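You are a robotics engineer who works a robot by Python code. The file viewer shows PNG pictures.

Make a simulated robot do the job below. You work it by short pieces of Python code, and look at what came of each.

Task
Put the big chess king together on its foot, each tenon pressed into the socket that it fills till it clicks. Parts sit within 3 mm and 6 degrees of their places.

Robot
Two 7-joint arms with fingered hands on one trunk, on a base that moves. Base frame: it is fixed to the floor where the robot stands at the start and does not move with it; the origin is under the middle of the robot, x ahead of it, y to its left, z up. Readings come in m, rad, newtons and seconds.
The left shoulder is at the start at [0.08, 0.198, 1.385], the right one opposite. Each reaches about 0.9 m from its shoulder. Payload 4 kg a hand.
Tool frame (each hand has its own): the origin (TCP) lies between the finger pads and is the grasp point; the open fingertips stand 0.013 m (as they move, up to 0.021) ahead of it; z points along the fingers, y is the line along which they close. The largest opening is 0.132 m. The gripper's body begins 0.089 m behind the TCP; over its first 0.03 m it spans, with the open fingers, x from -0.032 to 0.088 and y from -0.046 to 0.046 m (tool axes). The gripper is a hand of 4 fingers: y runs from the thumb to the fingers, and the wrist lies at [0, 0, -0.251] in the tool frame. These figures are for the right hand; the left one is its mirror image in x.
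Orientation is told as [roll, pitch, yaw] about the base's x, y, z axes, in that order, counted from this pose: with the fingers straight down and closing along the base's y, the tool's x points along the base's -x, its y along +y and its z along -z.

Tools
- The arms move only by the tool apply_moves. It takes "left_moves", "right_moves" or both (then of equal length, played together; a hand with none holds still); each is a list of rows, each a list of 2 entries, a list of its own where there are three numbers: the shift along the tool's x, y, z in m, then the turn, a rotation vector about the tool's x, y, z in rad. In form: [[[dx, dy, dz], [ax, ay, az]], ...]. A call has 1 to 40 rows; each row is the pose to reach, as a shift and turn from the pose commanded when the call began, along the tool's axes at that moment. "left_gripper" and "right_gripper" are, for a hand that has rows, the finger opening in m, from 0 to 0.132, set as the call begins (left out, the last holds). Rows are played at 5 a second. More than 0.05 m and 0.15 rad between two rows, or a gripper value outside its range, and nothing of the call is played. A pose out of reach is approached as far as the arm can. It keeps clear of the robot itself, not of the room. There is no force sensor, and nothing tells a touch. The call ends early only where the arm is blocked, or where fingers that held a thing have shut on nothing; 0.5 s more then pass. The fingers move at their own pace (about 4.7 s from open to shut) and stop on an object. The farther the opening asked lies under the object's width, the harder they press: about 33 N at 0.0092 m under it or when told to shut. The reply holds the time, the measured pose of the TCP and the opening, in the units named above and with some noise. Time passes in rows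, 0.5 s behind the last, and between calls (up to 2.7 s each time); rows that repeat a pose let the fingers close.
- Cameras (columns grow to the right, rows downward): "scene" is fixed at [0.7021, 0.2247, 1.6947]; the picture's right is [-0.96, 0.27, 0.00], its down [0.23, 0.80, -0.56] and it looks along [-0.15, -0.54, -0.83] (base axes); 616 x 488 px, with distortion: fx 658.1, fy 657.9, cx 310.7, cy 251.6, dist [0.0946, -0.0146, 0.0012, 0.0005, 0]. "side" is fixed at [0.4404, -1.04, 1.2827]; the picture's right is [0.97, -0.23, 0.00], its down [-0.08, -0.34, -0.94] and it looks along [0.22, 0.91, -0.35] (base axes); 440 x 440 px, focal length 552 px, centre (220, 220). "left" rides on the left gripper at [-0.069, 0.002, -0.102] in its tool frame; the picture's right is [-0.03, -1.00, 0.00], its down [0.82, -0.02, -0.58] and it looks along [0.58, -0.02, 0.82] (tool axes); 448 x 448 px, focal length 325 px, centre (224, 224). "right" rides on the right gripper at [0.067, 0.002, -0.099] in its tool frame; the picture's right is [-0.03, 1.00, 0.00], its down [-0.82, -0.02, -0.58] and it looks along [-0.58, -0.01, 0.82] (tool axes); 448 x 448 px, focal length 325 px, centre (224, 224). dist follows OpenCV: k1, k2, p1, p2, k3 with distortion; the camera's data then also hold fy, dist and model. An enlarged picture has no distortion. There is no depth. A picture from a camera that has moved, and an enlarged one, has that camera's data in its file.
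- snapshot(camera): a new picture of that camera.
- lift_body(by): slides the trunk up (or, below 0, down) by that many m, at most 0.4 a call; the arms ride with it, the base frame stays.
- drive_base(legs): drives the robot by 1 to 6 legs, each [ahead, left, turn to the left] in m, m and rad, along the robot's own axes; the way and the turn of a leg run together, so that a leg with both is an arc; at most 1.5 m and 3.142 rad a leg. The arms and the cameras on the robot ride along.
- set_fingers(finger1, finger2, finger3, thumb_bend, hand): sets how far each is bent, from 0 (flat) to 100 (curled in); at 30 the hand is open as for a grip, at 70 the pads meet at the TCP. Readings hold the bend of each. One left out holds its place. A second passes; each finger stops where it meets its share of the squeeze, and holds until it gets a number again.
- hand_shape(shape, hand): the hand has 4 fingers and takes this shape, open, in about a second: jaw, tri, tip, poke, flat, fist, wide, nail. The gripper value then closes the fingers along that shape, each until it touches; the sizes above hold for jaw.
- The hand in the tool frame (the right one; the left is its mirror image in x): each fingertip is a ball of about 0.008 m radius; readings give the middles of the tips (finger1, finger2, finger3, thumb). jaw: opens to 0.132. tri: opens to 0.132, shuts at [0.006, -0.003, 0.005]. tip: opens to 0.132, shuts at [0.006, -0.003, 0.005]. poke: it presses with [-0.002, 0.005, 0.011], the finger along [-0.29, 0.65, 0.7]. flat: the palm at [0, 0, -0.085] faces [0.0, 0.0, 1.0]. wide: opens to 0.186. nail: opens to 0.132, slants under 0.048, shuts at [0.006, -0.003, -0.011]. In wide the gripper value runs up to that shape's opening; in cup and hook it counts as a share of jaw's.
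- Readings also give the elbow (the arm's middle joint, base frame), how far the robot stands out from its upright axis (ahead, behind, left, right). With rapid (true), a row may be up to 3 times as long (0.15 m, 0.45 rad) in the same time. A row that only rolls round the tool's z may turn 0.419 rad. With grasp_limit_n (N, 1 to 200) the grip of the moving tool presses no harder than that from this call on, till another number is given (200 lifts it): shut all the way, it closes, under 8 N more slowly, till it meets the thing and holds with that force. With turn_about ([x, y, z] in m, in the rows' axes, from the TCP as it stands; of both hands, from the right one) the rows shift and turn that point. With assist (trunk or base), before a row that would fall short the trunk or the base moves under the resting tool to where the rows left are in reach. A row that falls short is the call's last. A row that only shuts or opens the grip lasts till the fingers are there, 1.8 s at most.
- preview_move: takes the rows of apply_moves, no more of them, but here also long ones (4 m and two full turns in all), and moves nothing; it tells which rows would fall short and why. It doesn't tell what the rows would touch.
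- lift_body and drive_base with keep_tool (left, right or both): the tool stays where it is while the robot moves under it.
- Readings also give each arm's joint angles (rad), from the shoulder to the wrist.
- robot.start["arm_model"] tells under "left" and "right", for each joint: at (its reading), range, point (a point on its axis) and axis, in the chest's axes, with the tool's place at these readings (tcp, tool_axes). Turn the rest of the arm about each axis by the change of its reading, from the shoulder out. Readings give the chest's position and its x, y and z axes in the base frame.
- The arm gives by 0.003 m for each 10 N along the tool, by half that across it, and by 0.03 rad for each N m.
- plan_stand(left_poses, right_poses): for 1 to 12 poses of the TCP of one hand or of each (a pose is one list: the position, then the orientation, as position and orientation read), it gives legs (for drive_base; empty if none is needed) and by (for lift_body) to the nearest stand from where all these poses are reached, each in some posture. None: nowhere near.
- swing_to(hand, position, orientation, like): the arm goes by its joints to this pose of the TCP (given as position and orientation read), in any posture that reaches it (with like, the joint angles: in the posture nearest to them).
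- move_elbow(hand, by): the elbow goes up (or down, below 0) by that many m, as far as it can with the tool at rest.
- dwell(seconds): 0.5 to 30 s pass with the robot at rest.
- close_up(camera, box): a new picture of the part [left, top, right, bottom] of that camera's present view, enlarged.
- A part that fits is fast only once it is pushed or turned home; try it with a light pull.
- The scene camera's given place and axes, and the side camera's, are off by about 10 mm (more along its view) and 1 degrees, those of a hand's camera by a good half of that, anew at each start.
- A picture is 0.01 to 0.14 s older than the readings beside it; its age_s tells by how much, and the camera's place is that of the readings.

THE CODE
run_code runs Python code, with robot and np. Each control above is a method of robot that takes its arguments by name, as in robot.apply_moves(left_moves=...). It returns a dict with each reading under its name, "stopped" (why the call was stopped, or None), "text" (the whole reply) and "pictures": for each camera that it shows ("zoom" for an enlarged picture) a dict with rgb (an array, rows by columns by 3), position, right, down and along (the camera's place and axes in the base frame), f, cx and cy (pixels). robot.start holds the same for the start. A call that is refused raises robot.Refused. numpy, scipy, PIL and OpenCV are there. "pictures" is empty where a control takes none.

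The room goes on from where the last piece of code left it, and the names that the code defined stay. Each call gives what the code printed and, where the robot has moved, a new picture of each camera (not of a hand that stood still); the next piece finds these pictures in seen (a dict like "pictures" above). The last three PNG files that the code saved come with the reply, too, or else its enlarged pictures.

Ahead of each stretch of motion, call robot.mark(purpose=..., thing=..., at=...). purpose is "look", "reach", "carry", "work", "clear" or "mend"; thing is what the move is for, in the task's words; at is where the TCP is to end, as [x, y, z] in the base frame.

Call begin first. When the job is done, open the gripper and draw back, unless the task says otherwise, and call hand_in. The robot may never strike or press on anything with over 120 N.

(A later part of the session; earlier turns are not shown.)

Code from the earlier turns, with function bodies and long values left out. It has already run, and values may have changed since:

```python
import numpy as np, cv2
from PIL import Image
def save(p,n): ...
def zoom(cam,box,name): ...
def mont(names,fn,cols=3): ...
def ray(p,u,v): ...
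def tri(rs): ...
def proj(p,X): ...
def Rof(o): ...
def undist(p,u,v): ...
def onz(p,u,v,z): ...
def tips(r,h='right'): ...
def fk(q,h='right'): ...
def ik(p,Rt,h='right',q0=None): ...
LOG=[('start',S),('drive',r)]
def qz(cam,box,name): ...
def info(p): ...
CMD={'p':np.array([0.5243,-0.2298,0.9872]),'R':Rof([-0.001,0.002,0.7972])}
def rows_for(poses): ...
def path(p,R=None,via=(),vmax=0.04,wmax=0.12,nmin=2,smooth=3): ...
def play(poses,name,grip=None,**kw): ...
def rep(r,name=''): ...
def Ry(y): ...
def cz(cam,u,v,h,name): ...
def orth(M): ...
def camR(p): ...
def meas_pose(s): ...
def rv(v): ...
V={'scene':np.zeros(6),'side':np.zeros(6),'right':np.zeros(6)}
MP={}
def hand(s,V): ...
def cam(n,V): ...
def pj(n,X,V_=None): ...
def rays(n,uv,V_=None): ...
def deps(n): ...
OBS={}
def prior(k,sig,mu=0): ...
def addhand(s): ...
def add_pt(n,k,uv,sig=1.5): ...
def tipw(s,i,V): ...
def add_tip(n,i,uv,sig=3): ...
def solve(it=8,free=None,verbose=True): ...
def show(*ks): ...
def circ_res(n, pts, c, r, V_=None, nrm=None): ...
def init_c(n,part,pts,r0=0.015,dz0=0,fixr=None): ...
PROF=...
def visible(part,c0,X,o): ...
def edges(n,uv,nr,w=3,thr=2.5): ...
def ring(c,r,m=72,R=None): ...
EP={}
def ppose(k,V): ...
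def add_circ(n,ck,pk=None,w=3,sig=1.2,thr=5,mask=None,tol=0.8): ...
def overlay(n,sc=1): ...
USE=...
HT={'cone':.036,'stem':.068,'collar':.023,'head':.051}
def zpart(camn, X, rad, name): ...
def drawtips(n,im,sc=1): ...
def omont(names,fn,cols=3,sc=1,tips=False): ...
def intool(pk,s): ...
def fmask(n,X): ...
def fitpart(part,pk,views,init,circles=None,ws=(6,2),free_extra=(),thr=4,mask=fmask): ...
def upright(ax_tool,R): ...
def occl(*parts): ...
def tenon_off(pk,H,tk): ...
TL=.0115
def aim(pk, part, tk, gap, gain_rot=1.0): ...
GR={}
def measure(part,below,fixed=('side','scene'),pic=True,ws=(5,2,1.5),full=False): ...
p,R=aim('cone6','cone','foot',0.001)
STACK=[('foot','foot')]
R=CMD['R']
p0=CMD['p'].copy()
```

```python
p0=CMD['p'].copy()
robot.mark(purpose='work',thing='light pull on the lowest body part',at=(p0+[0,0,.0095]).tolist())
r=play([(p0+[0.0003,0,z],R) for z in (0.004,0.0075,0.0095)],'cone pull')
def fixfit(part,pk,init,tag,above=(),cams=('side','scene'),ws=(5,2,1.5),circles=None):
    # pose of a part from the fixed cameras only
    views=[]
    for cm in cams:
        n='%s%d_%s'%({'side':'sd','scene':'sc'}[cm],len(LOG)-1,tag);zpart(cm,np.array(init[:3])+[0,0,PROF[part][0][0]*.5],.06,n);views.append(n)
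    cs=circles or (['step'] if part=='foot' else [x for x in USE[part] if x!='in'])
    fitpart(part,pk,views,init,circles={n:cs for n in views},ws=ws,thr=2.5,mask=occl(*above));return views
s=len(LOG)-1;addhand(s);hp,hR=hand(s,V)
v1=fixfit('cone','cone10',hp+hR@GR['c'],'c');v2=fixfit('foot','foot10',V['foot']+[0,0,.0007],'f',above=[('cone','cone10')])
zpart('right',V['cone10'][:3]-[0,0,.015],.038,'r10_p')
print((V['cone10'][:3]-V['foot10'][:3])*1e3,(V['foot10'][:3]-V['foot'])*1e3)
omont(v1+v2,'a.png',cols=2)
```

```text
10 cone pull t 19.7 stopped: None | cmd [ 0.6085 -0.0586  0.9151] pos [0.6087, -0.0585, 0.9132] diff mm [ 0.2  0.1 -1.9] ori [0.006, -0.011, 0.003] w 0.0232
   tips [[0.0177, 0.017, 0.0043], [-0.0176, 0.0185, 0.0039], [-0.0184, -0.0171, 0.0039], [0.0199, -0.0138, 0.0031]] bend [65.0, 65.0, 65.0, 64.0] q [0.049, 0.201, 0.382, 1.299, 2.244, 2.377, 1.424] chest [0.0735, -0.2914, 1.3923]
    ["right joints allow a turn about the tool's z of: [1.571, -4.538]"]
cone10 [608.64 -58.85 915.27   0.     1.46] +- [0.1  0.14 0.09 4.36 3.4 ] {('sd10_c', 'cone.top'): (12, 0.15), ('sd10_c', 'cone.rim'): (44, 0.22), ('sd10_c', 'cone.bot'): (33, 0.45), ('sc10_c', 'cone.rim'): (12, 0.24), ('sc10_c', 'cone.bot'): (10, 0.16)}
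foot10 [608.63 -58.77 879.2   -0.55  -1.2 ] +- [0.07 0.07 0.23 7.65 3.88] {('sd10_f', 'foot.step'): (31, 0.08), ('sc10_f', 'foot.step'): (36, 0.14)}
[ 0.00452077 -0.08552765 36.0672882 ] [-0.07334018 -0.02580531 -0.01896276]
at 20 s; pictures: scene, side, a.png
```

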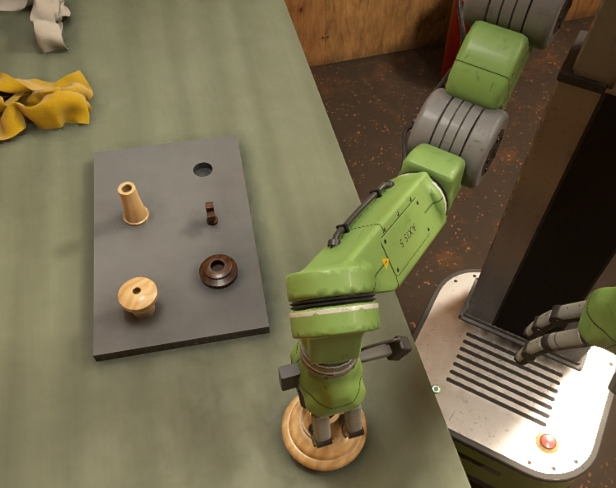

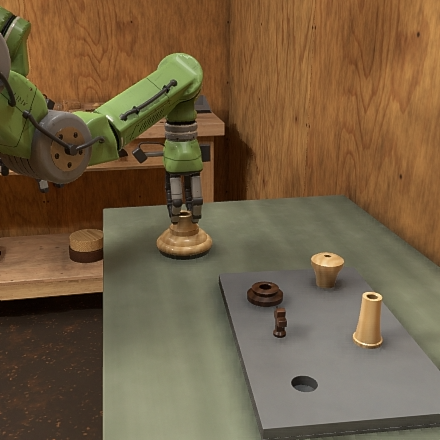

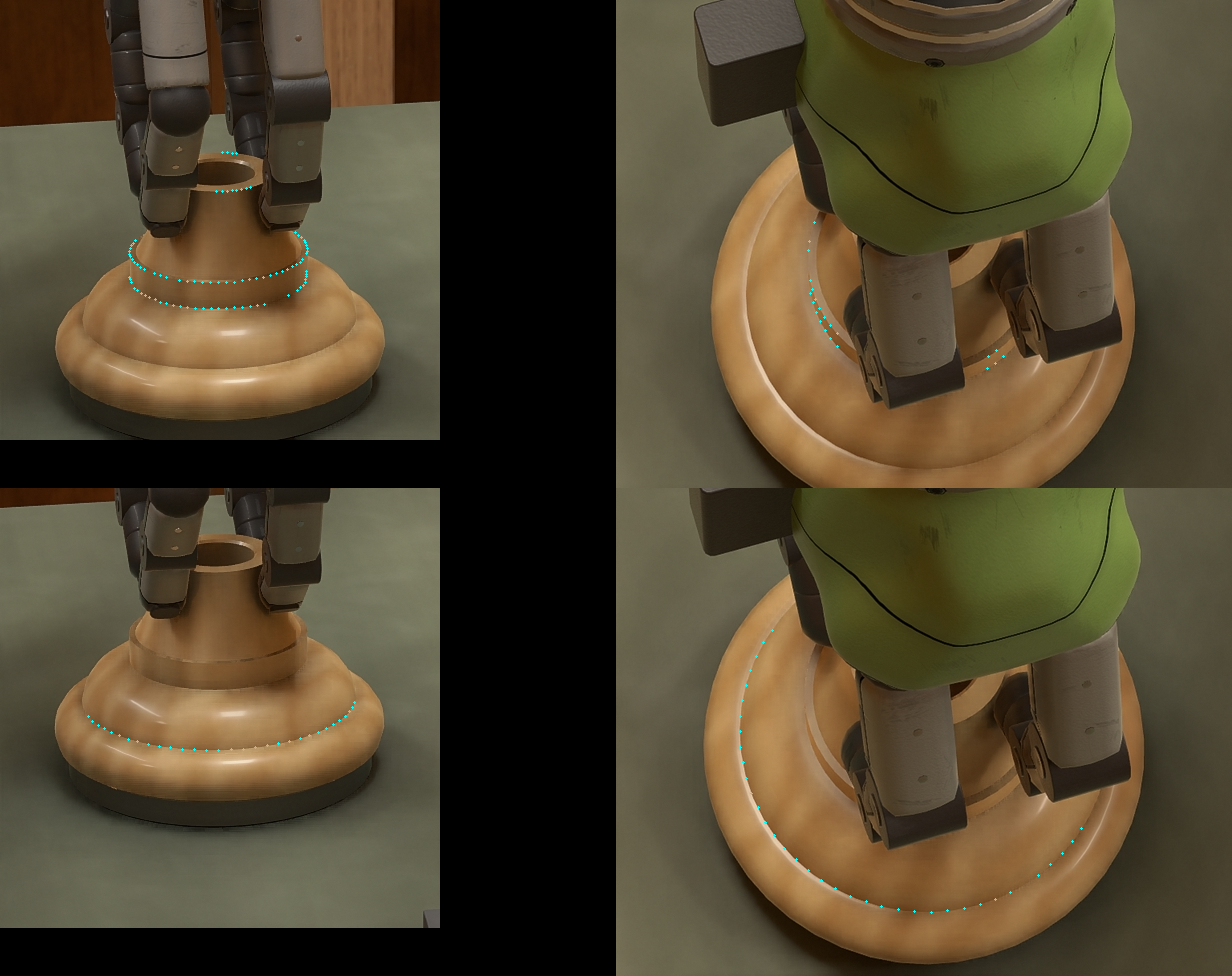

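```python
V['coneS']=V['foot']+[0,0,.036];OBS['st_cone']=(['coneS','foot'],lambda V:(V['coneS']-V['foot']-[0,0,.036])/1e-4)
STACK=[('foot','foot'),('cone','coneS')]
PROF['cross']=([-.039,-.022,-.021,-.01,-.009,0],[.009,.009,.0175,.0175,.008,.008],0)
def fspheres(w):
    S_=[]
    for x0 in(.018,-.018):
        for sg in(1,-1):
            y=sg*(w/2+.008);k=np.array([[x0,y,.005],[x0,y+sg*.015,-.009],[x0,y*.6+sg*.036,-.04],[x0,sg*.034,-.09]]);u=np.linspace(0,3,13)
            S_.append(np.c_[np.array([np.interp(u,range(4),k[:,j]) for j in range(3)]).T,np.interp(u,range(4),[.008,.011,.012,.012])])
    return np.vstack(S_)
def clearance(ps,w,parts,held=None):
    S_=fspheres(w)
    if held:
        zs,rs,_=PROF[held];ex=[np.c_[ring(GR['c']+GR['a']*z,r_,16),np.zeros(16)] for z,r_ in list(zip(zs,rs))+[(zs[0]-TL,.012)]];S_=np.vstack([S_]+ex)
    full=[(CMD['p'],CMD['R'])]+ps;out={}
    for part,pk in parts:
        zs,rs,_=PROF[part];zz=np.linspace(zs[0],0,60);pr=np.r_[np.c_[np.interp(zz,zs,rs),zz],np.c_[np.linspace(0,rs[-1],15),np.zeros(15)]];m=[]
        for (p0,R0_),(p1,R1_) in zip(full[:-1],full[1:]):
            mm=9
            for t in(.25,.5,.75,1):
                Q=(1-t)*(S_[:,:3]@R0_.T+p0)+t*(S_[:,:3]@R1_.T+p1)-V[pk][:3];q=np.c_[np.hypot(Q[:,0],Q[:,1]),Q[:,2]]
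                mm=min(mm,(np.linalg.norm(q[:,None]-pr[None],axis=2).min(1)-S_[:,3]).min())
            m.append(int(mm*1e3))
        out[part]=m;print(part,m)
    return out
c=V['stem'];p0=CMD['p'];tg=np.array([c[0]-0.0015,c[1]+0.0013,0.8805])
ps=[(p0.copy(),CMD['R'])]*2+path(tg,Ry(0),via=[p0+[0,0,.04],p0+[0.01,-0.02,.085],[tg[0],tg[1]+.02,1.01],[tg[0],tg[1],0.95]],vmax=0.045)
cl=clearance(ps,0.05,[('cone','coneS'),('stem','stem'),('head','head'),('cross','cross')])
print(robot.preview_move(right_moves=rows_for(ps))['text'])
```

```text
cone [9, 9, 9, 10, 14, 26, 43, 59, 67, 82, 109, 140, 177, 216, 256, 295, 328, 351, 351, 347, 345, 344, 344]
stem [362, 362, 362, 362, 363, 363, 351, 322, 288, 250, 211, 172, 134, 102, 76, 59, 49, 25, 14, 14, 12, 11, 11]
head [219, 219, 219, 220, 223, 225, 217, 194, 168, 143, 119, 104, 98, 89, 88, 92, 103, 100, 90, 84, 79, 76, 76]
cross [289, 289, 289, 290, 293, 296, 288, 263, 234, 205, 176, 147, 125, 109, 105, 106, 110, 92, 76, 68, 65, 64, 64]
every row is in reach
right fingertips at the last pose, as now bent (base frame): [[0.772, -0.446, 0.877], [0.808, -0.445, 0.877], [0.808, -0.48, 0.877], [0.77, -0.477, 0.878]]
at 20 s; pictures: scene, side
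```

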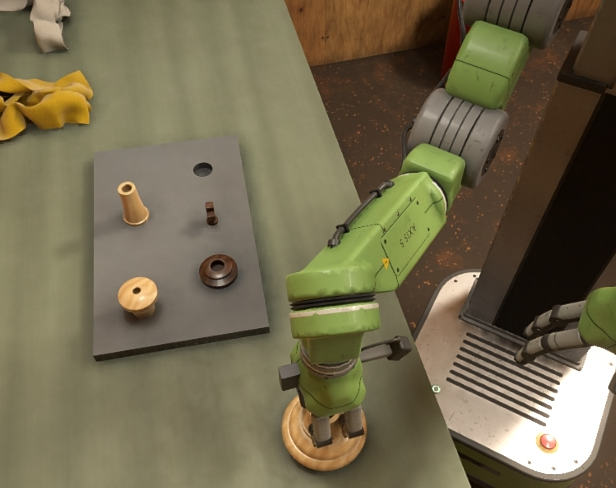

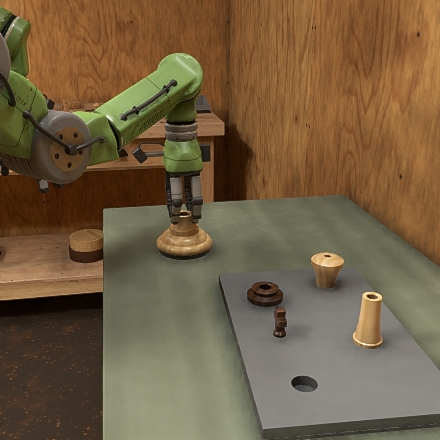

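```python
def letgo(thing,w,up,name):
    p0=CMD['p'].copy();robot.mark(purpose='clear',thing=thing,at=(p0+[0,0,up]).tolist())
    return play([(p0,CMD['R'])]+path(p0+[0,0,up],vmax=0.018),name,grip=w)
letgo('lowest body part of the chess king',0.05,0.035,'clear cone')
p0=CMD['p']
ps=path(tg,Ry(0),via=[p0+[0.01,-0.02,.05],[tg[0],tg[1]+.01,1.01],[tg[0],tg[1],0.96]],vmax=0.043)
cl=clearance(ps,0.05,[('cone','coneS'),('stem','stem')])
assert min(min(v) for v in cl.values())>=9
robot.mark(purpose='reach',thing='stem of the chess king',at=tg.tolist())
r=play(ps,'at stem')
def locate(part,pk=None,extra=()):
    pk=pk or part;s=len(LOG)-1;addhand(s);H=-PROF[part][0][0];rad=max(PROF[part][1]);n='r%d_p'%s
    zpart('right',V[pk][:3]-[0,0,H*.42],max(rad*1.32,H*.55),n);MP[s]=meas_pose(s);names=[n]
    for e in extra: zpart('right',V[e][:3]+[0,0,PROF[e][0][0]*.5],.04,'r%d_%s'%(s,e));names.append('r%d_%s'%(s,e))
    for w in (9,3,2):
        for c in USE[part]: add_circ(n,part+'.'+c,pk,w=w,thr=3,mask=fmask)
        for e in extra:
            for c in USE[e]: add_circ('r%d_%s'%(s,e),e+'.'+c,w=w,thr=3,mask=fmask)
        solve(free=['h%d'%s],verbose=False)
    hp,hR=hand(s,V);print('h',(V['h%d'%s]*1e3).round(2),'hand-cmd',((hp-CMD['p'])*1e3).round(2),'part-hand',((V[pk][:3]-hp)*1e3).round(2),{k:(len(EP[k]),round(float(np.sqrt(np.mean(OBS[k][1](V)**2))*1.2),2)) for k in EP if k[0] in names})
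    zpart('side',V[pk][:3]-[0,0,H*.5],.05,'sd%d'%s)
    omont(names+['sd%d'%s],'a.png',tips=True);return V[pk][:3]-hp
d=locate('stem')
```

```text
11 clear cone t 22.2 stopped: None | cmd [ 0.6085 -0.0586  0.9501] pos [0.6079, -0.059, 0.9502] diff mm [-0.6 -0.4  0.1] ori [0.009, -0.015, 0.0] w 0.0498
   tips [[0.018, 0.0337, 0.0048], [-0.0183, 0.0331, 0.0054], [-0.0178, -0.033, 0.0049], [0.0189, -0.0332, 0.0056]] bend [55.0, 55.0, 55.0, 55.0] q [0.049, 0.173, 0.501, 1.297, 2.114, 2.55, 1.292] chest [0.0722, -0.2925, 1.3929]
    ["right joints allow a turn about the tool's z of: [1.745, -4.538]"]
cone [27, 30, 38, 49, 59, 66, 79, 101, 128, 161, 197, 235, 273, 310, 342, 357, 351, 347, 345, 344, 344]
stem [365, 363, 358, 344, 321, 292, 259, 224, 188, 151, 118, 90, 68, 59, 50, 24, 14, 14, 12, 11, 11]
12 at stem t 26.8 stopped: None | cmd [ 0.7895 -0.4618  0.8805] pos [0.7902, -0.4654, 0.8799] diff mm [ 0.7 -3.6 -0.6] ori [0.0, 0.003, 0.003] w 0.0498
   tips [[0.018, 0.0337, 0.0048], [-0.0183, 0.0331, 0.0054], [-0.0178, -0.033, 0.0049], [0.0189, -0.0332, 0.0056]] bend [55.0, 55.0, 55.0, 55.0] q [0.97, 0.494, 0.271, 0.876, 2.473, 2.011, 0.728] chest [0.0727, -0.2945, 1.3925]
    ["right joints allow a turn about the tool's z of: [2.269, -3.84]"]
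h [ 0.13  0.41 -0.5  -0.03  0.67 -0.  ] hand-cmd [ 1.33 -2.94 -1.12] part-hand [ 0.17  1.64 47.57] {('r12_p', 'stem.top'): (71, 0.33), ('r12_p', 'stem.in'): (62, 0.56), ('r12_p', 'stem.rim'): (43, 0.15), ('r12_p', 'stem.bot'): (30, 0.17)}
at 27 s; pictures: scene, right, side, a.png
```

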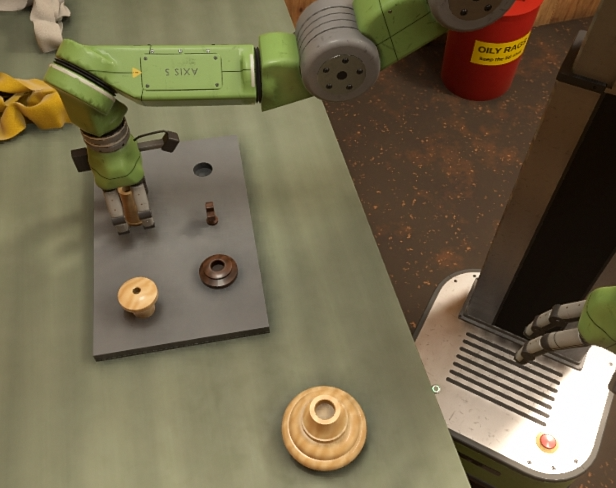

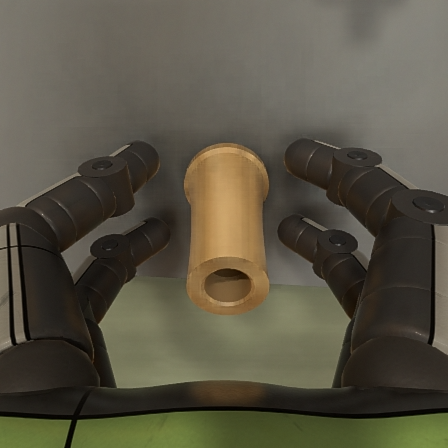

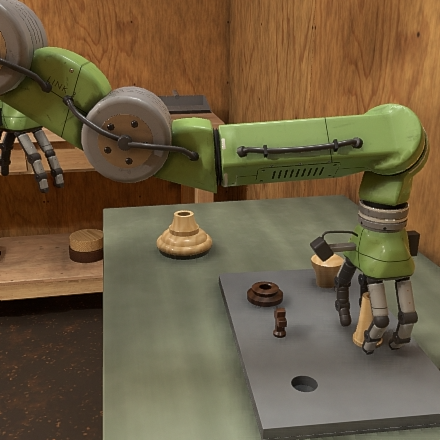

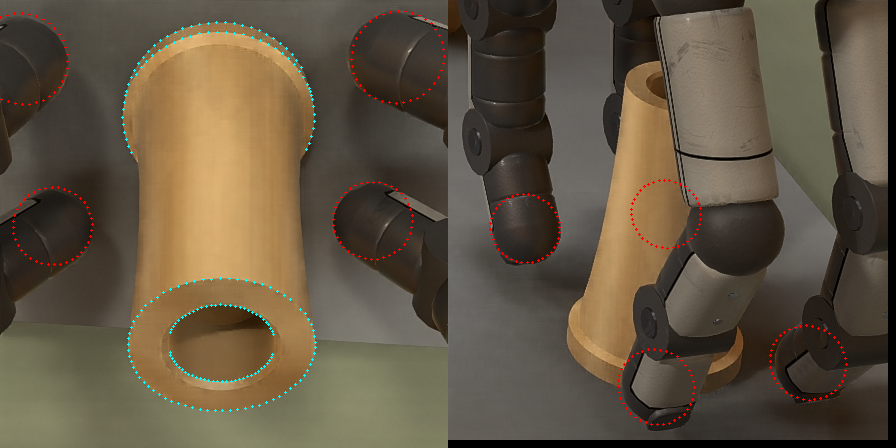

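```python
p=CMD['p']+[0,0.0013,0]
r=play([(p,CMD['R'])]*6,'grip stem',grip=0.008)
def inhand(part,c=None,fixed=True,ws=(8,3,2)):
    s=len(LOG)-1;addhand(s);hp,hR=hand(s,V);H=HT[part];rad=max(PROF[part][1]);n='r%d_p'%s;pk='%s%d'%(part,s)
    zpart('right',hp+hR@GR['c']-[0,0,H*.42],max(rad*1.32,H*.55),n);MP[s]=meas_pose(s);hp,hR=hand(s,V)
    c=hp+hR@GR['c'];ax=hR@GR['a']
    fitpart(part,pk,[n],np.r_[c,-ax[1],ax[0]],ws=ws,thr=3);GR['c'],GR['a']=intool(pk,s)
    print('in tool',(GR['c']*1e3).round(2),(GR['a']*1e3).round(1))
    zpart('side',c-[0,0,H*.7],.05,'sd%d'%s);zpart('scene',c-[0,0,H*.7],.05,'sc%d'%s);omont([n,'sd%d'%s,'sc%d'%s],'a.png');return pk
GR['c'],GR['a']=np.array([-0.0004,0,-0.0475]),np.array([0,0,-1.])
inhand('stem',ws=(10,4,2))
```

```text
13 grip stem t 28.5 stopped: None | cmd [ 0.7895 -0.4605  0.8805] pos [0.7915, -0.4626, 0.8803] diff mm [ 2.  -2.1 -0.2] ori [0.0, 0.001, 0.003] w 0.0113
   tips [[0.0179, 0.0105, 0.0038], [-0.0178, 0.0106, 0.0046], [-0.018, -0.0123, 0.0037], [0.02, -0.0062, 0.0015]] bend [69.0, 69.0, 68.0, 68.0] q [0.967, 0.489, 0.274, 0.883, 2.473, 2.014, 0.728] chest [0.0723, -0.2944, 1.3925]
    ["right joints allow a turn about the tool's z of: [2.269, -3.84]"]
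stem13 [ 791.35 -463.56  927.51   -4.35   20.26] +- [0.19 0.03 0.18 4.49 4.38] {('r13_p', 'stem.top'): (67, 0.33), ('r13_p', 'stem.in'): (63, 0.47)}
in tool [ -1.08  -0.67 -47.17] [ -19.6    4.4 -999.8]
at 28 s; pictures: scene, right, side, a.png
```

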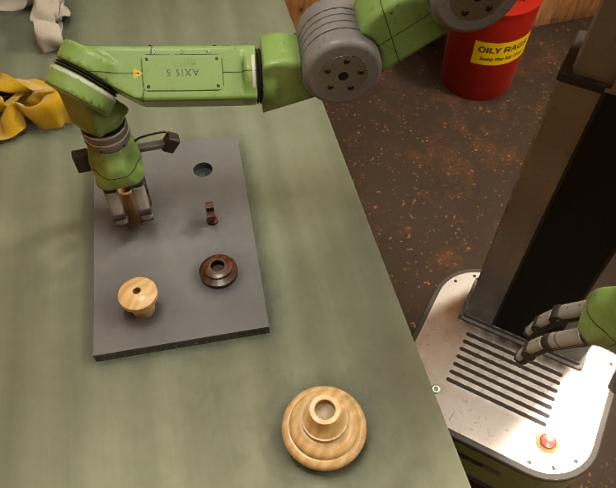

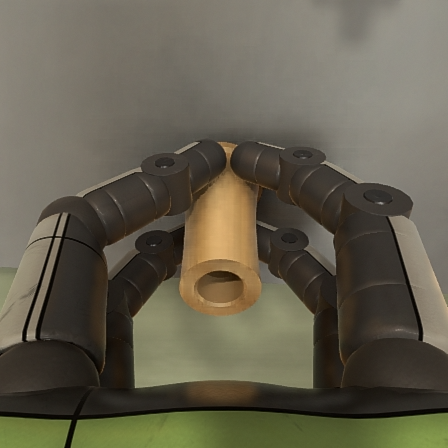

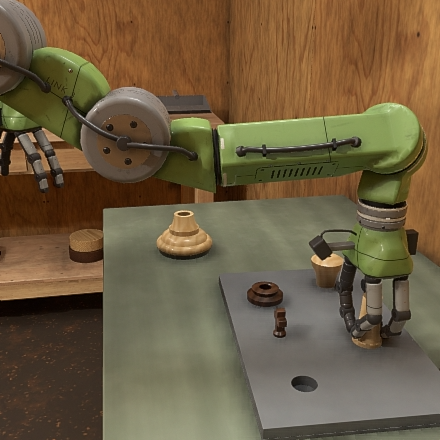

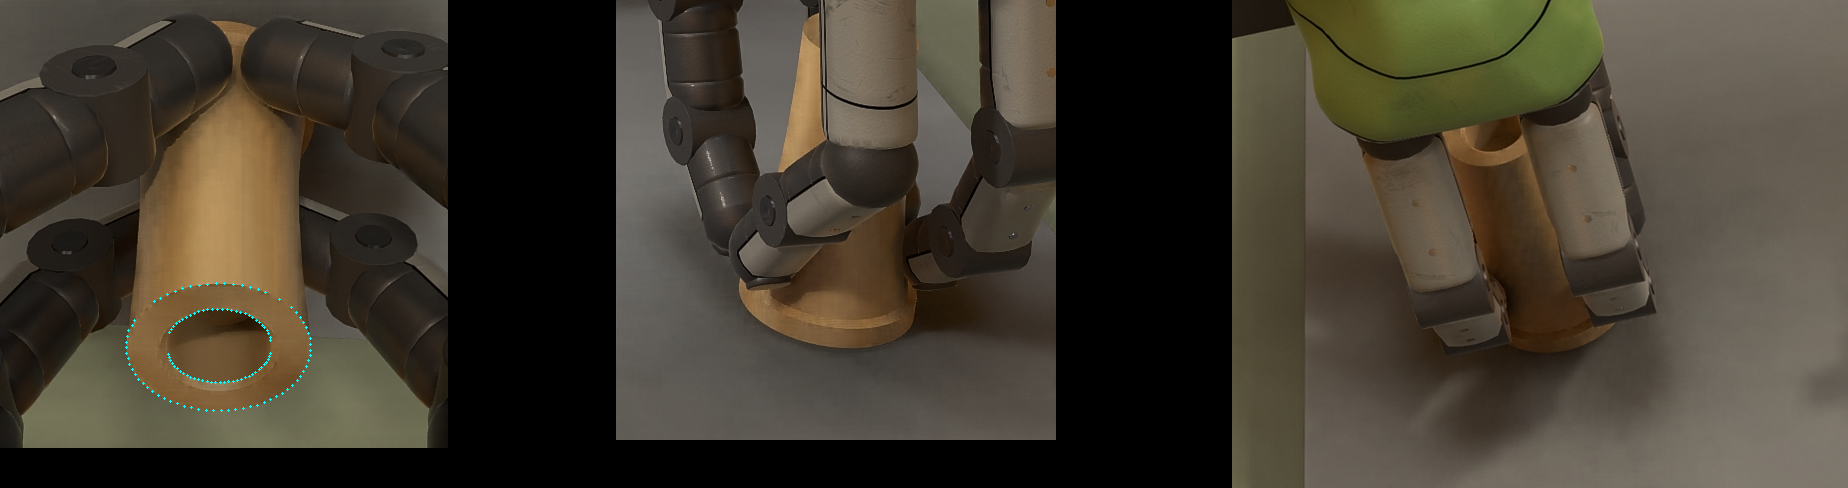

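```python
robot.mark(purpose='carry',thing='stem of the chess king',at=[0.6087,-0.0587,0.936])
r=play(path(CMD['p']+[0,0,0.04],vmax=0.014),'lift stem')
pk=inhand('stem');s=len(LOG)-1
fitpart('stem',pk,['r%d_p'%s,'sd%d'%s,'sc%d'%s],V[pk],circles={'sd%d'%s:['rim','bot'],'sc%d'%s:['top','rim','bot']},ws=(8,4,2),free_extra=['h%d'%s],thr=2.5)
GR['c'],GR['a']=intool(pk,s);print(GR,V['h%d'%s])
omont(['r%d_p'%s,'sd%d'%s,'sc%d'%s],'a.png')
p_=zpart('side',[V['stem'][0],V['stem'][1],0.88],.03,'tmp');im=overlay('tmp',2);c0,R=ppose(pk,V)
for u,v in pj('tmp',ring(c0-R[:,2]*(.068+.011),.012,30,R))*2: cv2.circle(im,(int(u),int(v)),1,(0,255,0),-1)
Image.fromarray(im).save('b.png')
```

```text
14 lift stem t 30.0 stopped: None | cmd [ 0.7895 -0.4605  0.9205] pos [0.7909, -0.4613, 0.9194] diff mm [ 1.4 -0.8 -1.1] ori [0.0, 0.003, 0.003] w 0.0113
   tips [[0.0179, 0.0105, 0.0038], [-0.0178, 0.0106, 0.0046], [-0.018, -0.0123, 0.0037], [0.0202, -0.0064, 0.0027]] bend [69.0, 70.0, 68.0, 68.0] q [0.965, 0.447, 0.377, 0.929, 2.375, 2.182, 0.635] chest [0.0727, -0.2946, 1.3925]
    ["right joints allow a turn about the tool's z of: [2.269, -3.84]"]
stem14 [ 791.56 -462.44  966.79    1.14   20.92] +- [0.19 0.02 0.19 4.38 4.4 ] {('r14_p', 'stem.top'): (66, 0.36), ('r14_p', 'stem.in'): (70, 0.47)}
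in tool [ -1.23  -1.31 -46.89] [ -19.5   -1.6 -999.8]
stem14 [ 791.34 -462.67  966.12    2.15   22.19] +- [0.18 0.1  0.05 2.24 3.4 ] {('r14_p', 'stem.top'): (64, 0.34), ('r14_p', 'stem.in'): (70, 0.47), ('sd14', 'stem.rim'): (28, 0.19), ('sd14', 'stem.bot'): (30, 0.18), ('sc14', 'stem.top'): (9, 0.08), ('sc14', 'stem.rim'): (11, 0.14), ('sc14', 'stem.bot'): (9, 0.21)}
{'c': array([-0.00118436, -0.00130919, -0.04693106]), 'a': array([-0.02067702, -0.00248592, -0.99978312])} [-0.00018093 -0.00021683 -0.00071706  0.00014364  0.00009363 -0.00000384]
at 30 s; pictures: scene, right, side, a.png, b.png
```

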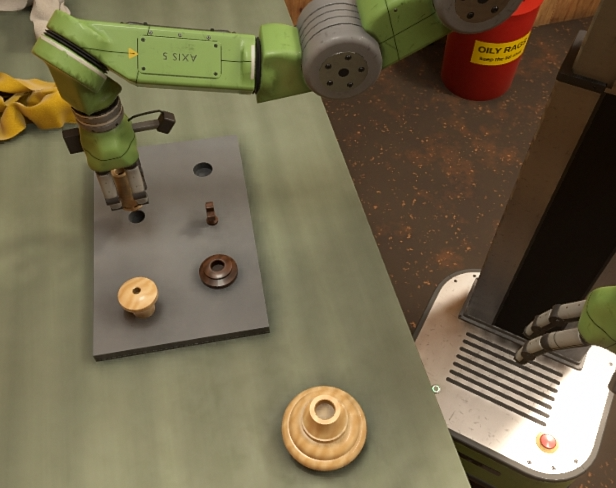

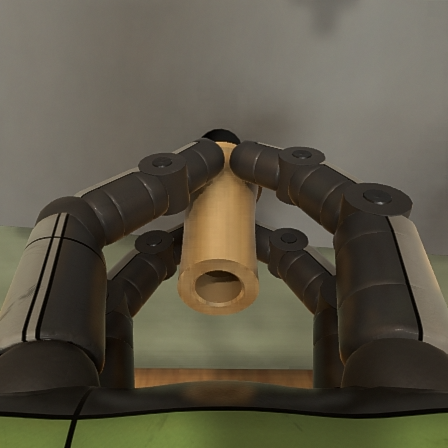

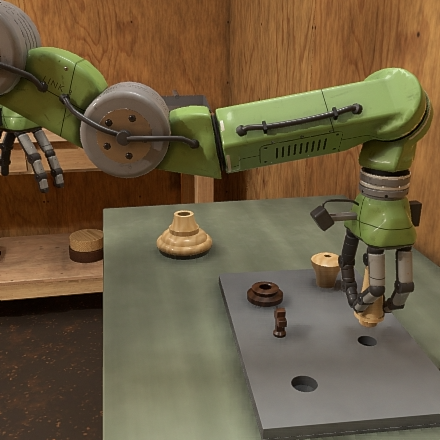

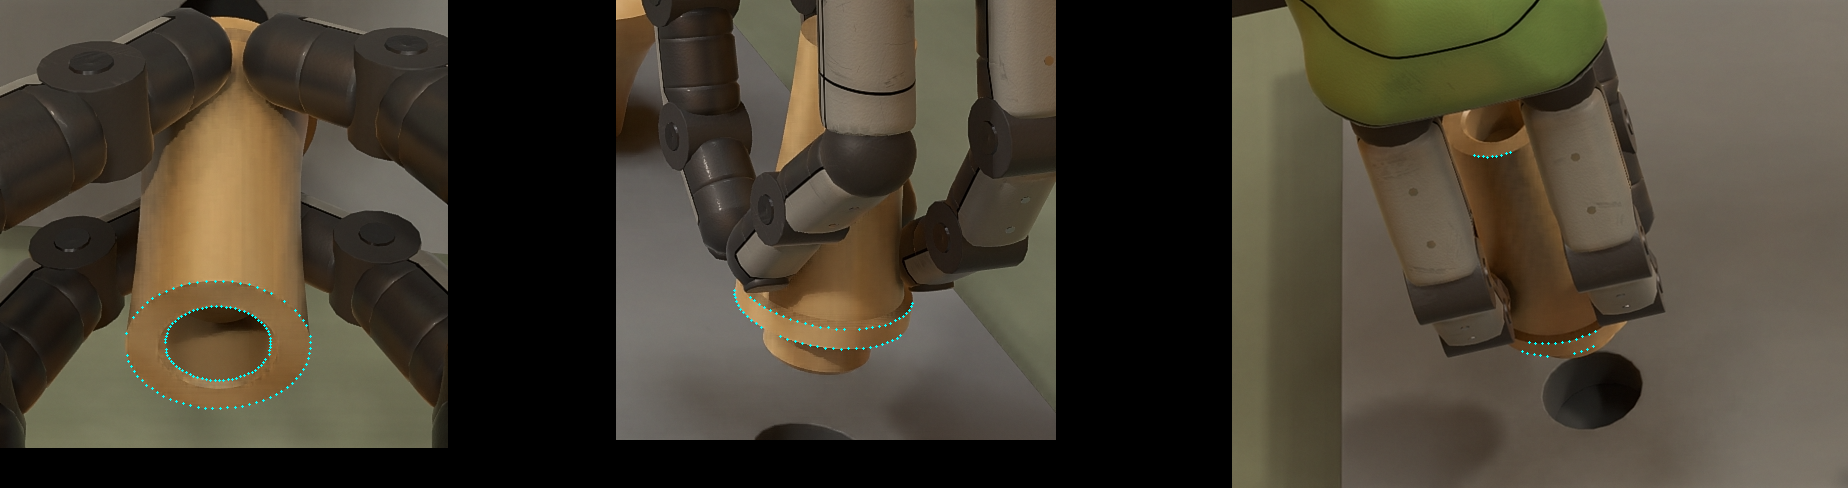

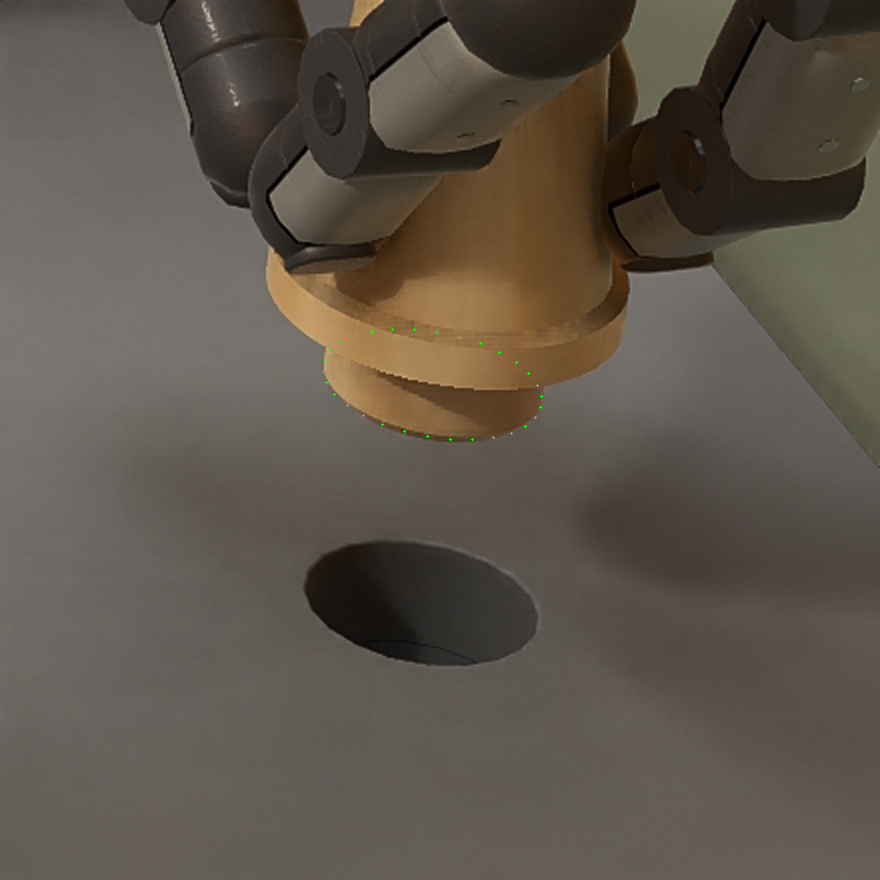

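```python
TL=.012
BIAS=np.array([-0.0012,-0.0002,0.0005])
def over(part,tk,gap,yaw=0):
    Rg=upright(GR['a'],Ry(yaw));return V[tk][:3]+[0,0,HT[part]+TL+gap]-Rg@GR['c']-BIAS,Rg
p,Rg=over('stem','coneS',.004);p0=CMD['p']
ps=path(p,Rg,via=[p0+[-0.015,0.02,0.055],p+[0.005,-0.02,0.05]],vmax=0.045)
cl=clearance(ps,0.011,[('cone','coneS'),('head','head'),('cross','cross')],held='stem')
assert min(min(v) for v in cl.values())>=2
r=play(ps,'stem over')
pk=measure('stem',STACK,full=True)
```

```text
cone [358, 356, 351, 336, 312, 282, 248, 214, 177, 142, 111, 84, 57, 40, 31, 16, 6, 3]
head [100, 101, 102, 96, 86, 73, 66, 66, 75, 95, 123, 150, 177, 203, 224, 236, 239, 239]
cross [74, 75, 76, 75, 72, 71, 78, 95, 121, 153, 185, 217, 247, 275, 296, 308, 311, 312]
15 stem over t 34.0 stopped: None | cmd [ 0.6097 -0.0573  0.9518] pos [0.6108, -0.0577, 0.9517] diff mm [ 1.1 -0.4 -0.1] ori [0.002, -0.021, 0.002] w 0.0112
   tips [[0.0179, 0.0105, 0.0038], [-0.0178, 0.0106, 0.0046], [-0.018, -0.0123, 0.0037], [0.0202, -0.0064, 0.0027]] bend [69.0, 70.0, 68.0, 68.0] q [0.045, 0.236, 0.389, 1.363, 2.068, 2.594, 1.257] chest [0.0736, -0.2913, 1.392]
    ["right joints allow a turn about the tool's z of: [1.745, -4.712]"]
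stem15 [611.18 -59.17 998.52   1.3    1.86] +- [0.11 0.15 0.07 3.38 2.24] {('r15_p', 'stem.top'): (69, 0.37), ('r15_p', 'stem.in'): (67, 0.55), ('sd15', 'stem.top'): (18, 0.17), ('sd15', 'stem.rim'): (35, 0.23), ('sd15', 'stem.bot'): (37, 0.25)}
chi2 348.2 n 5838 par 271
tenon end - socket mm [ 2.33 -0.29  3.31] shoulder gap 15.31 | hand-cmd [ 1.25 -0.61 -0.02] | in tool [ -1.29  -1.24 -46.96] [ -23.4   -1.5 -999.7] h [ 0.28 -0.39 -0.19 -0.59  0.2   0.01]
at 34 s; pictures: scene, right, side, a.png
```

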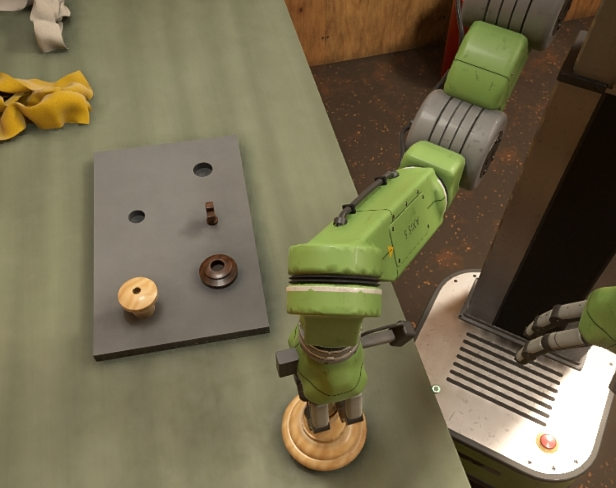

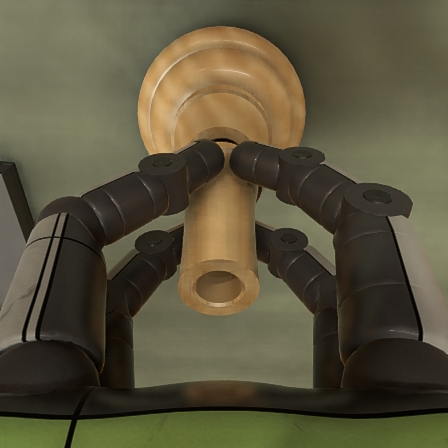

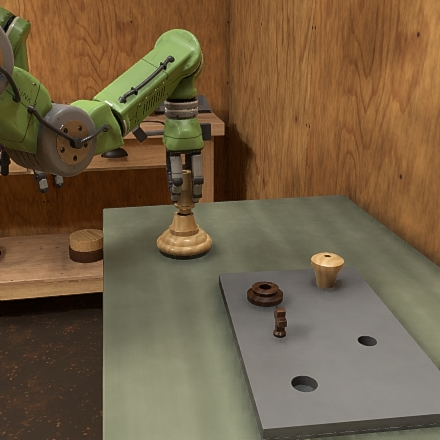

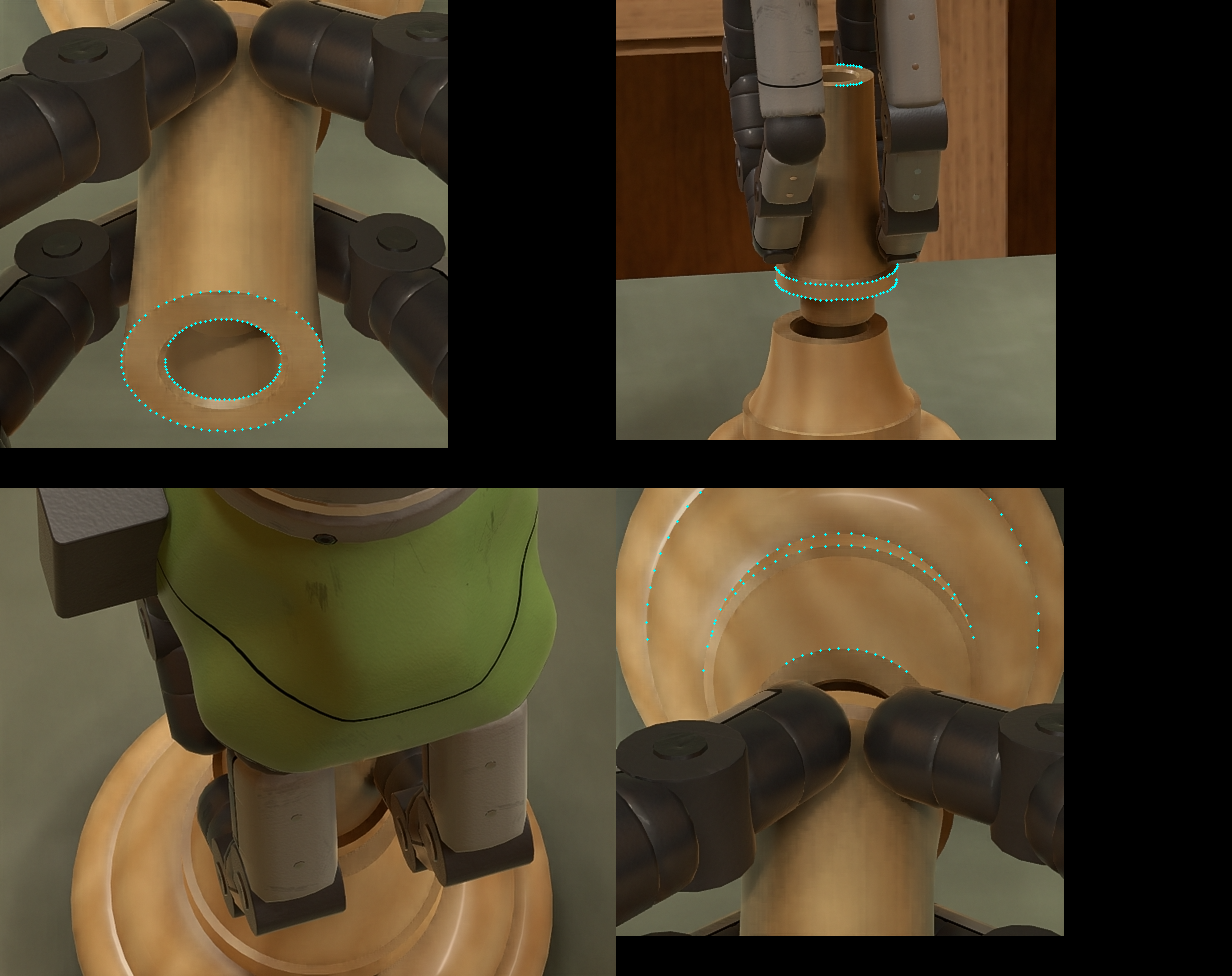

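```python
p0=CMD['p']+[-0.0018,0.0002,0];R=CMD['R']
robot.mark(purpose='work',thing='tenon of the stem into its socket',at=(p0-[0,0,.0153]).tolist())
r=play([(p0-[0,0,z],R) for z in (0.001,0.0022,0.004,0.0065,0.0095,0.0125,0.015)],'stem in')
pk=measure('stem',STACK,fixed=('side',))
```

```text
16 stem in t 35.7 stopped: None | cmd [ 0.6079 -0.0571  0.9368] pos [0.6084, -0.0581, 0.9384] diff mm [ 0.5 -1.   1.6] ori [0.003, -0.021, 0.002] w 0.0112
   tips [[0.0179, 0.0105, 0.0038], [-0.0178, 0.0106, 0.0046], [-0.018, -0.0123, 0.0037], [0.0202, -0.0064, 0.0027]] bend [69.0, 70.0, 68.0, 68.0] q [0.04, 0.239, 0.344, 1.379, 2.122, 2.527, 1.316] chest [0.0738, -0.2913, 1.392]
    ["right joints allow a turn about the tool's z of: [1.745, -4.538]"]
stem16 [608.43 -59.2  984.93   4.6    1.94] +- [0.13 0.15 0.07 3.41 2.44] {('r16_p', 'stem.top'): (70, 0.17), ('r16_p', 'stem.in'): (68, 0.22), ('sd16', 'stem.top'): (18, 0.11), ('sd16', 'stem.rim'): (34, 0.27), ('sd16', 'stem.bot'): (28, 0.28)}
tenon end - socket mm [ -0.46  -0.07 -10.48] shoulder gap 1.52 | hand-cmd [ 0.23 -0.67  1.21] | in tool [ -1.28  -1.26 -46.94] [ -22.8   -2.  -999.7] h [ 0.2  -0.25  0.27 -0.16  0.05  0.  ]
at 36 s; pictures: scene, right, side, a.png
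```

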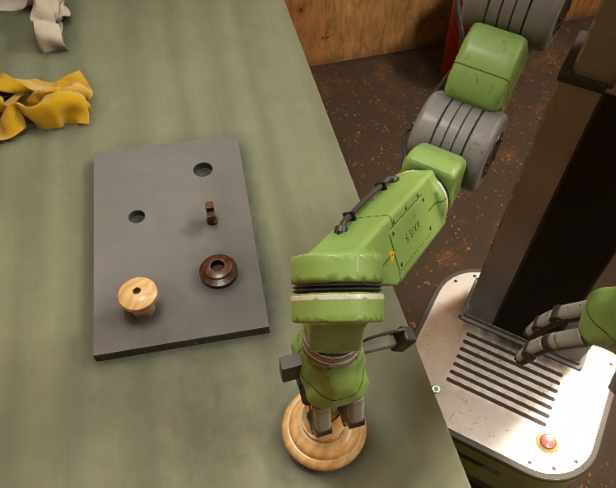

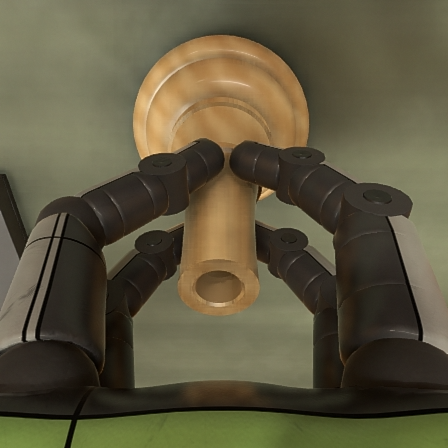

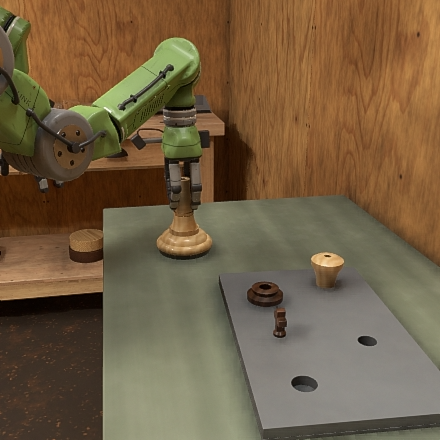

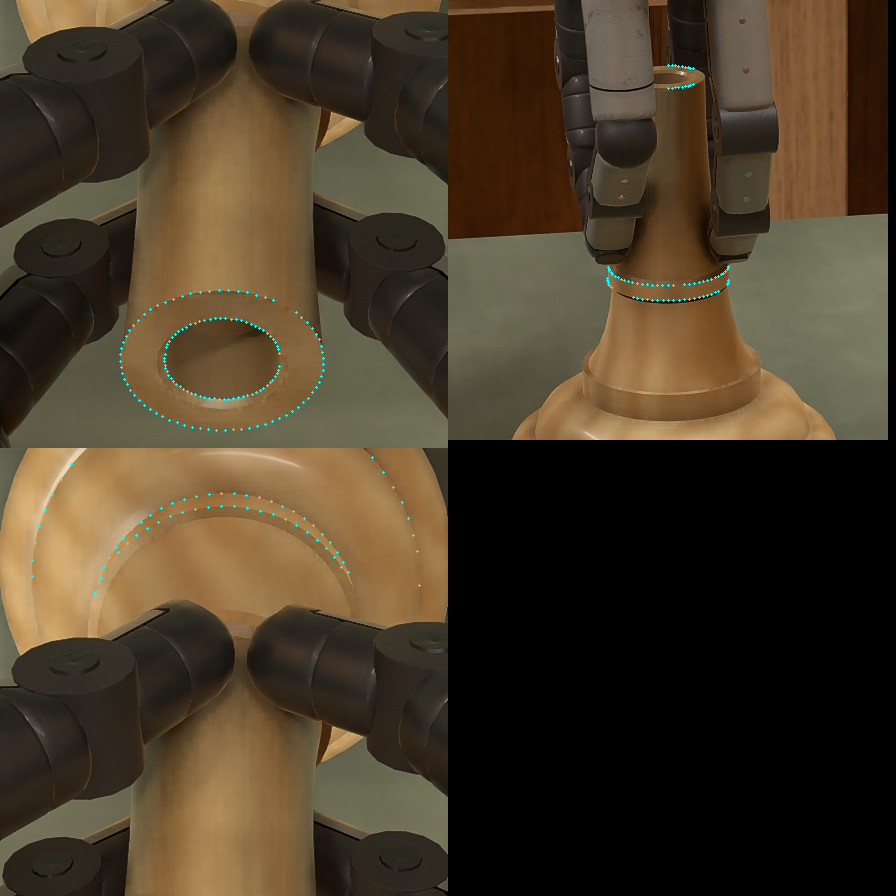

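```python
p0=CMD['p']+[0.0002,0,0]
r=play([(p0-[0,0,z],R) for z in (0.0025,0.005,0.0072)],'stem press')
pk=measure('stem',STACK,fixed=('side',))
gap=V[pk][2]-HT['stem']-V['coneS'][2]
if gap<0.0003:
    zn=hand(len(LOG)-1,V)[0][2];p0=CMD['p'].copy();dz=zn+0.0027-p0[2]
    robot.mark(purpose='work',thing='light pull on the stem',at=(p0+[0,0,dz]).tolist())
    r=play([(p0+[0,0,dz*t],R) for t in (0.42,0.8,1)],'stem pull')
    pk=measure('stem',STACK,fixed=('side',))
```

```text
17 stem press t 36.8 stopped: None | cmd [ 0.6081 -0.0571  0.9296] pos [0.6088, -0.0573, 0.9356] diff mm [ 0.7 -0.2  6. ] ori [0.004, -0.025, 0.003] w 0.0118
   tips [[0.018, 0.0106, 0.0029], [-0.0187, 0.009, 0.004], [-0.018, -0.0128, 0.003], [0.0202, -0.0064, 0.0027]] bend [69.0, 70.0, 68.0, 68.0] q [0.04, 0.251, 0.325, 1.374, 2.142, 2.499, 1.337] chest [0.07, -0.2936, 1.3918]
    ["right joints allow a turn about the tool's z of: [1.571, -4.538]"]
stem17 [608.78 -58.71 983.53   0.72   2.01] +- [0.13 0.15 0.07 3.41 2.38] {('r17_p', 'stem.top'): (67, 0.15), ('r17_p', 'stem.in'): (65, 0.23), ('sd17', 'stem.top'): (18, 0.15), ('sd17', 'stem.rim'): (36, 0.22), ('sd17', 'stem.bot'): (33, 0.26)}
tenon end - socket mm [ -0.11   0.1  -11.88] shoulder gap 0.12 | hand-cmd [ 0.36 -0.06  6.64] | in tool [ -1.53  -1.34 -47.3 ] [ -27.5    2.8 -999.6] h [-0.2  -0.2   0.06  0.41  0.27 -0.  ]
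18 stem pull t 37.7 stopped: None | cmd [ 0.6081 -0.0571  0.9389] pos [0.6088, -0.0575, 0.936] diff mm [ 0.7 -0.4 -2.9] ori [-0.001, -0.019, 0.001] w 0.0107
   tips [[0.0174, 0.0107, 0.0038], [-0.0183, 0.0092, 0.0025], [-0.0188, -0.0125, 0.0041], [0.0202, -0.0064, 0.0027]] bend [69.0, 70.0, 68.0, 68.0] q [0.04, 0.241, 0.34, 1.377, 2.122, 2.525, 1.316] chest [0.0748, -0.2916, 1.3924]
    ["right joints allow a turn about the tool's z of: [1.745, -4.538]"]
stem18 [608.74 -58.88 983.53   3.13   1.29] +- [0.12 0.15 0.07 3.36 2.39] {('r18_p', 'stem.top'): (70, 0.18), ('r18_p', 'stem.in'): (65, 0.2), ('sd18', 'stem.top'): (19, 0.12), ('sd18', 'stem.rim'): (35, 0.26), ('sd18', 'stem.bot'): (33, 0.24)}
tenon end - socket mm [ -0.1    0.13 -11.88] shoulder gap 0.12 | hand-cmd [ 0.43 -0.28 -2.39] | in tool [ -1.11  -1.48 -47.  ] [ -20.3   -3.5 -999.8] h [ 0.28 -0.18  0.02  0.07  0.06  0.  ]
at 38 s; pictures: scene, side, a.png
```

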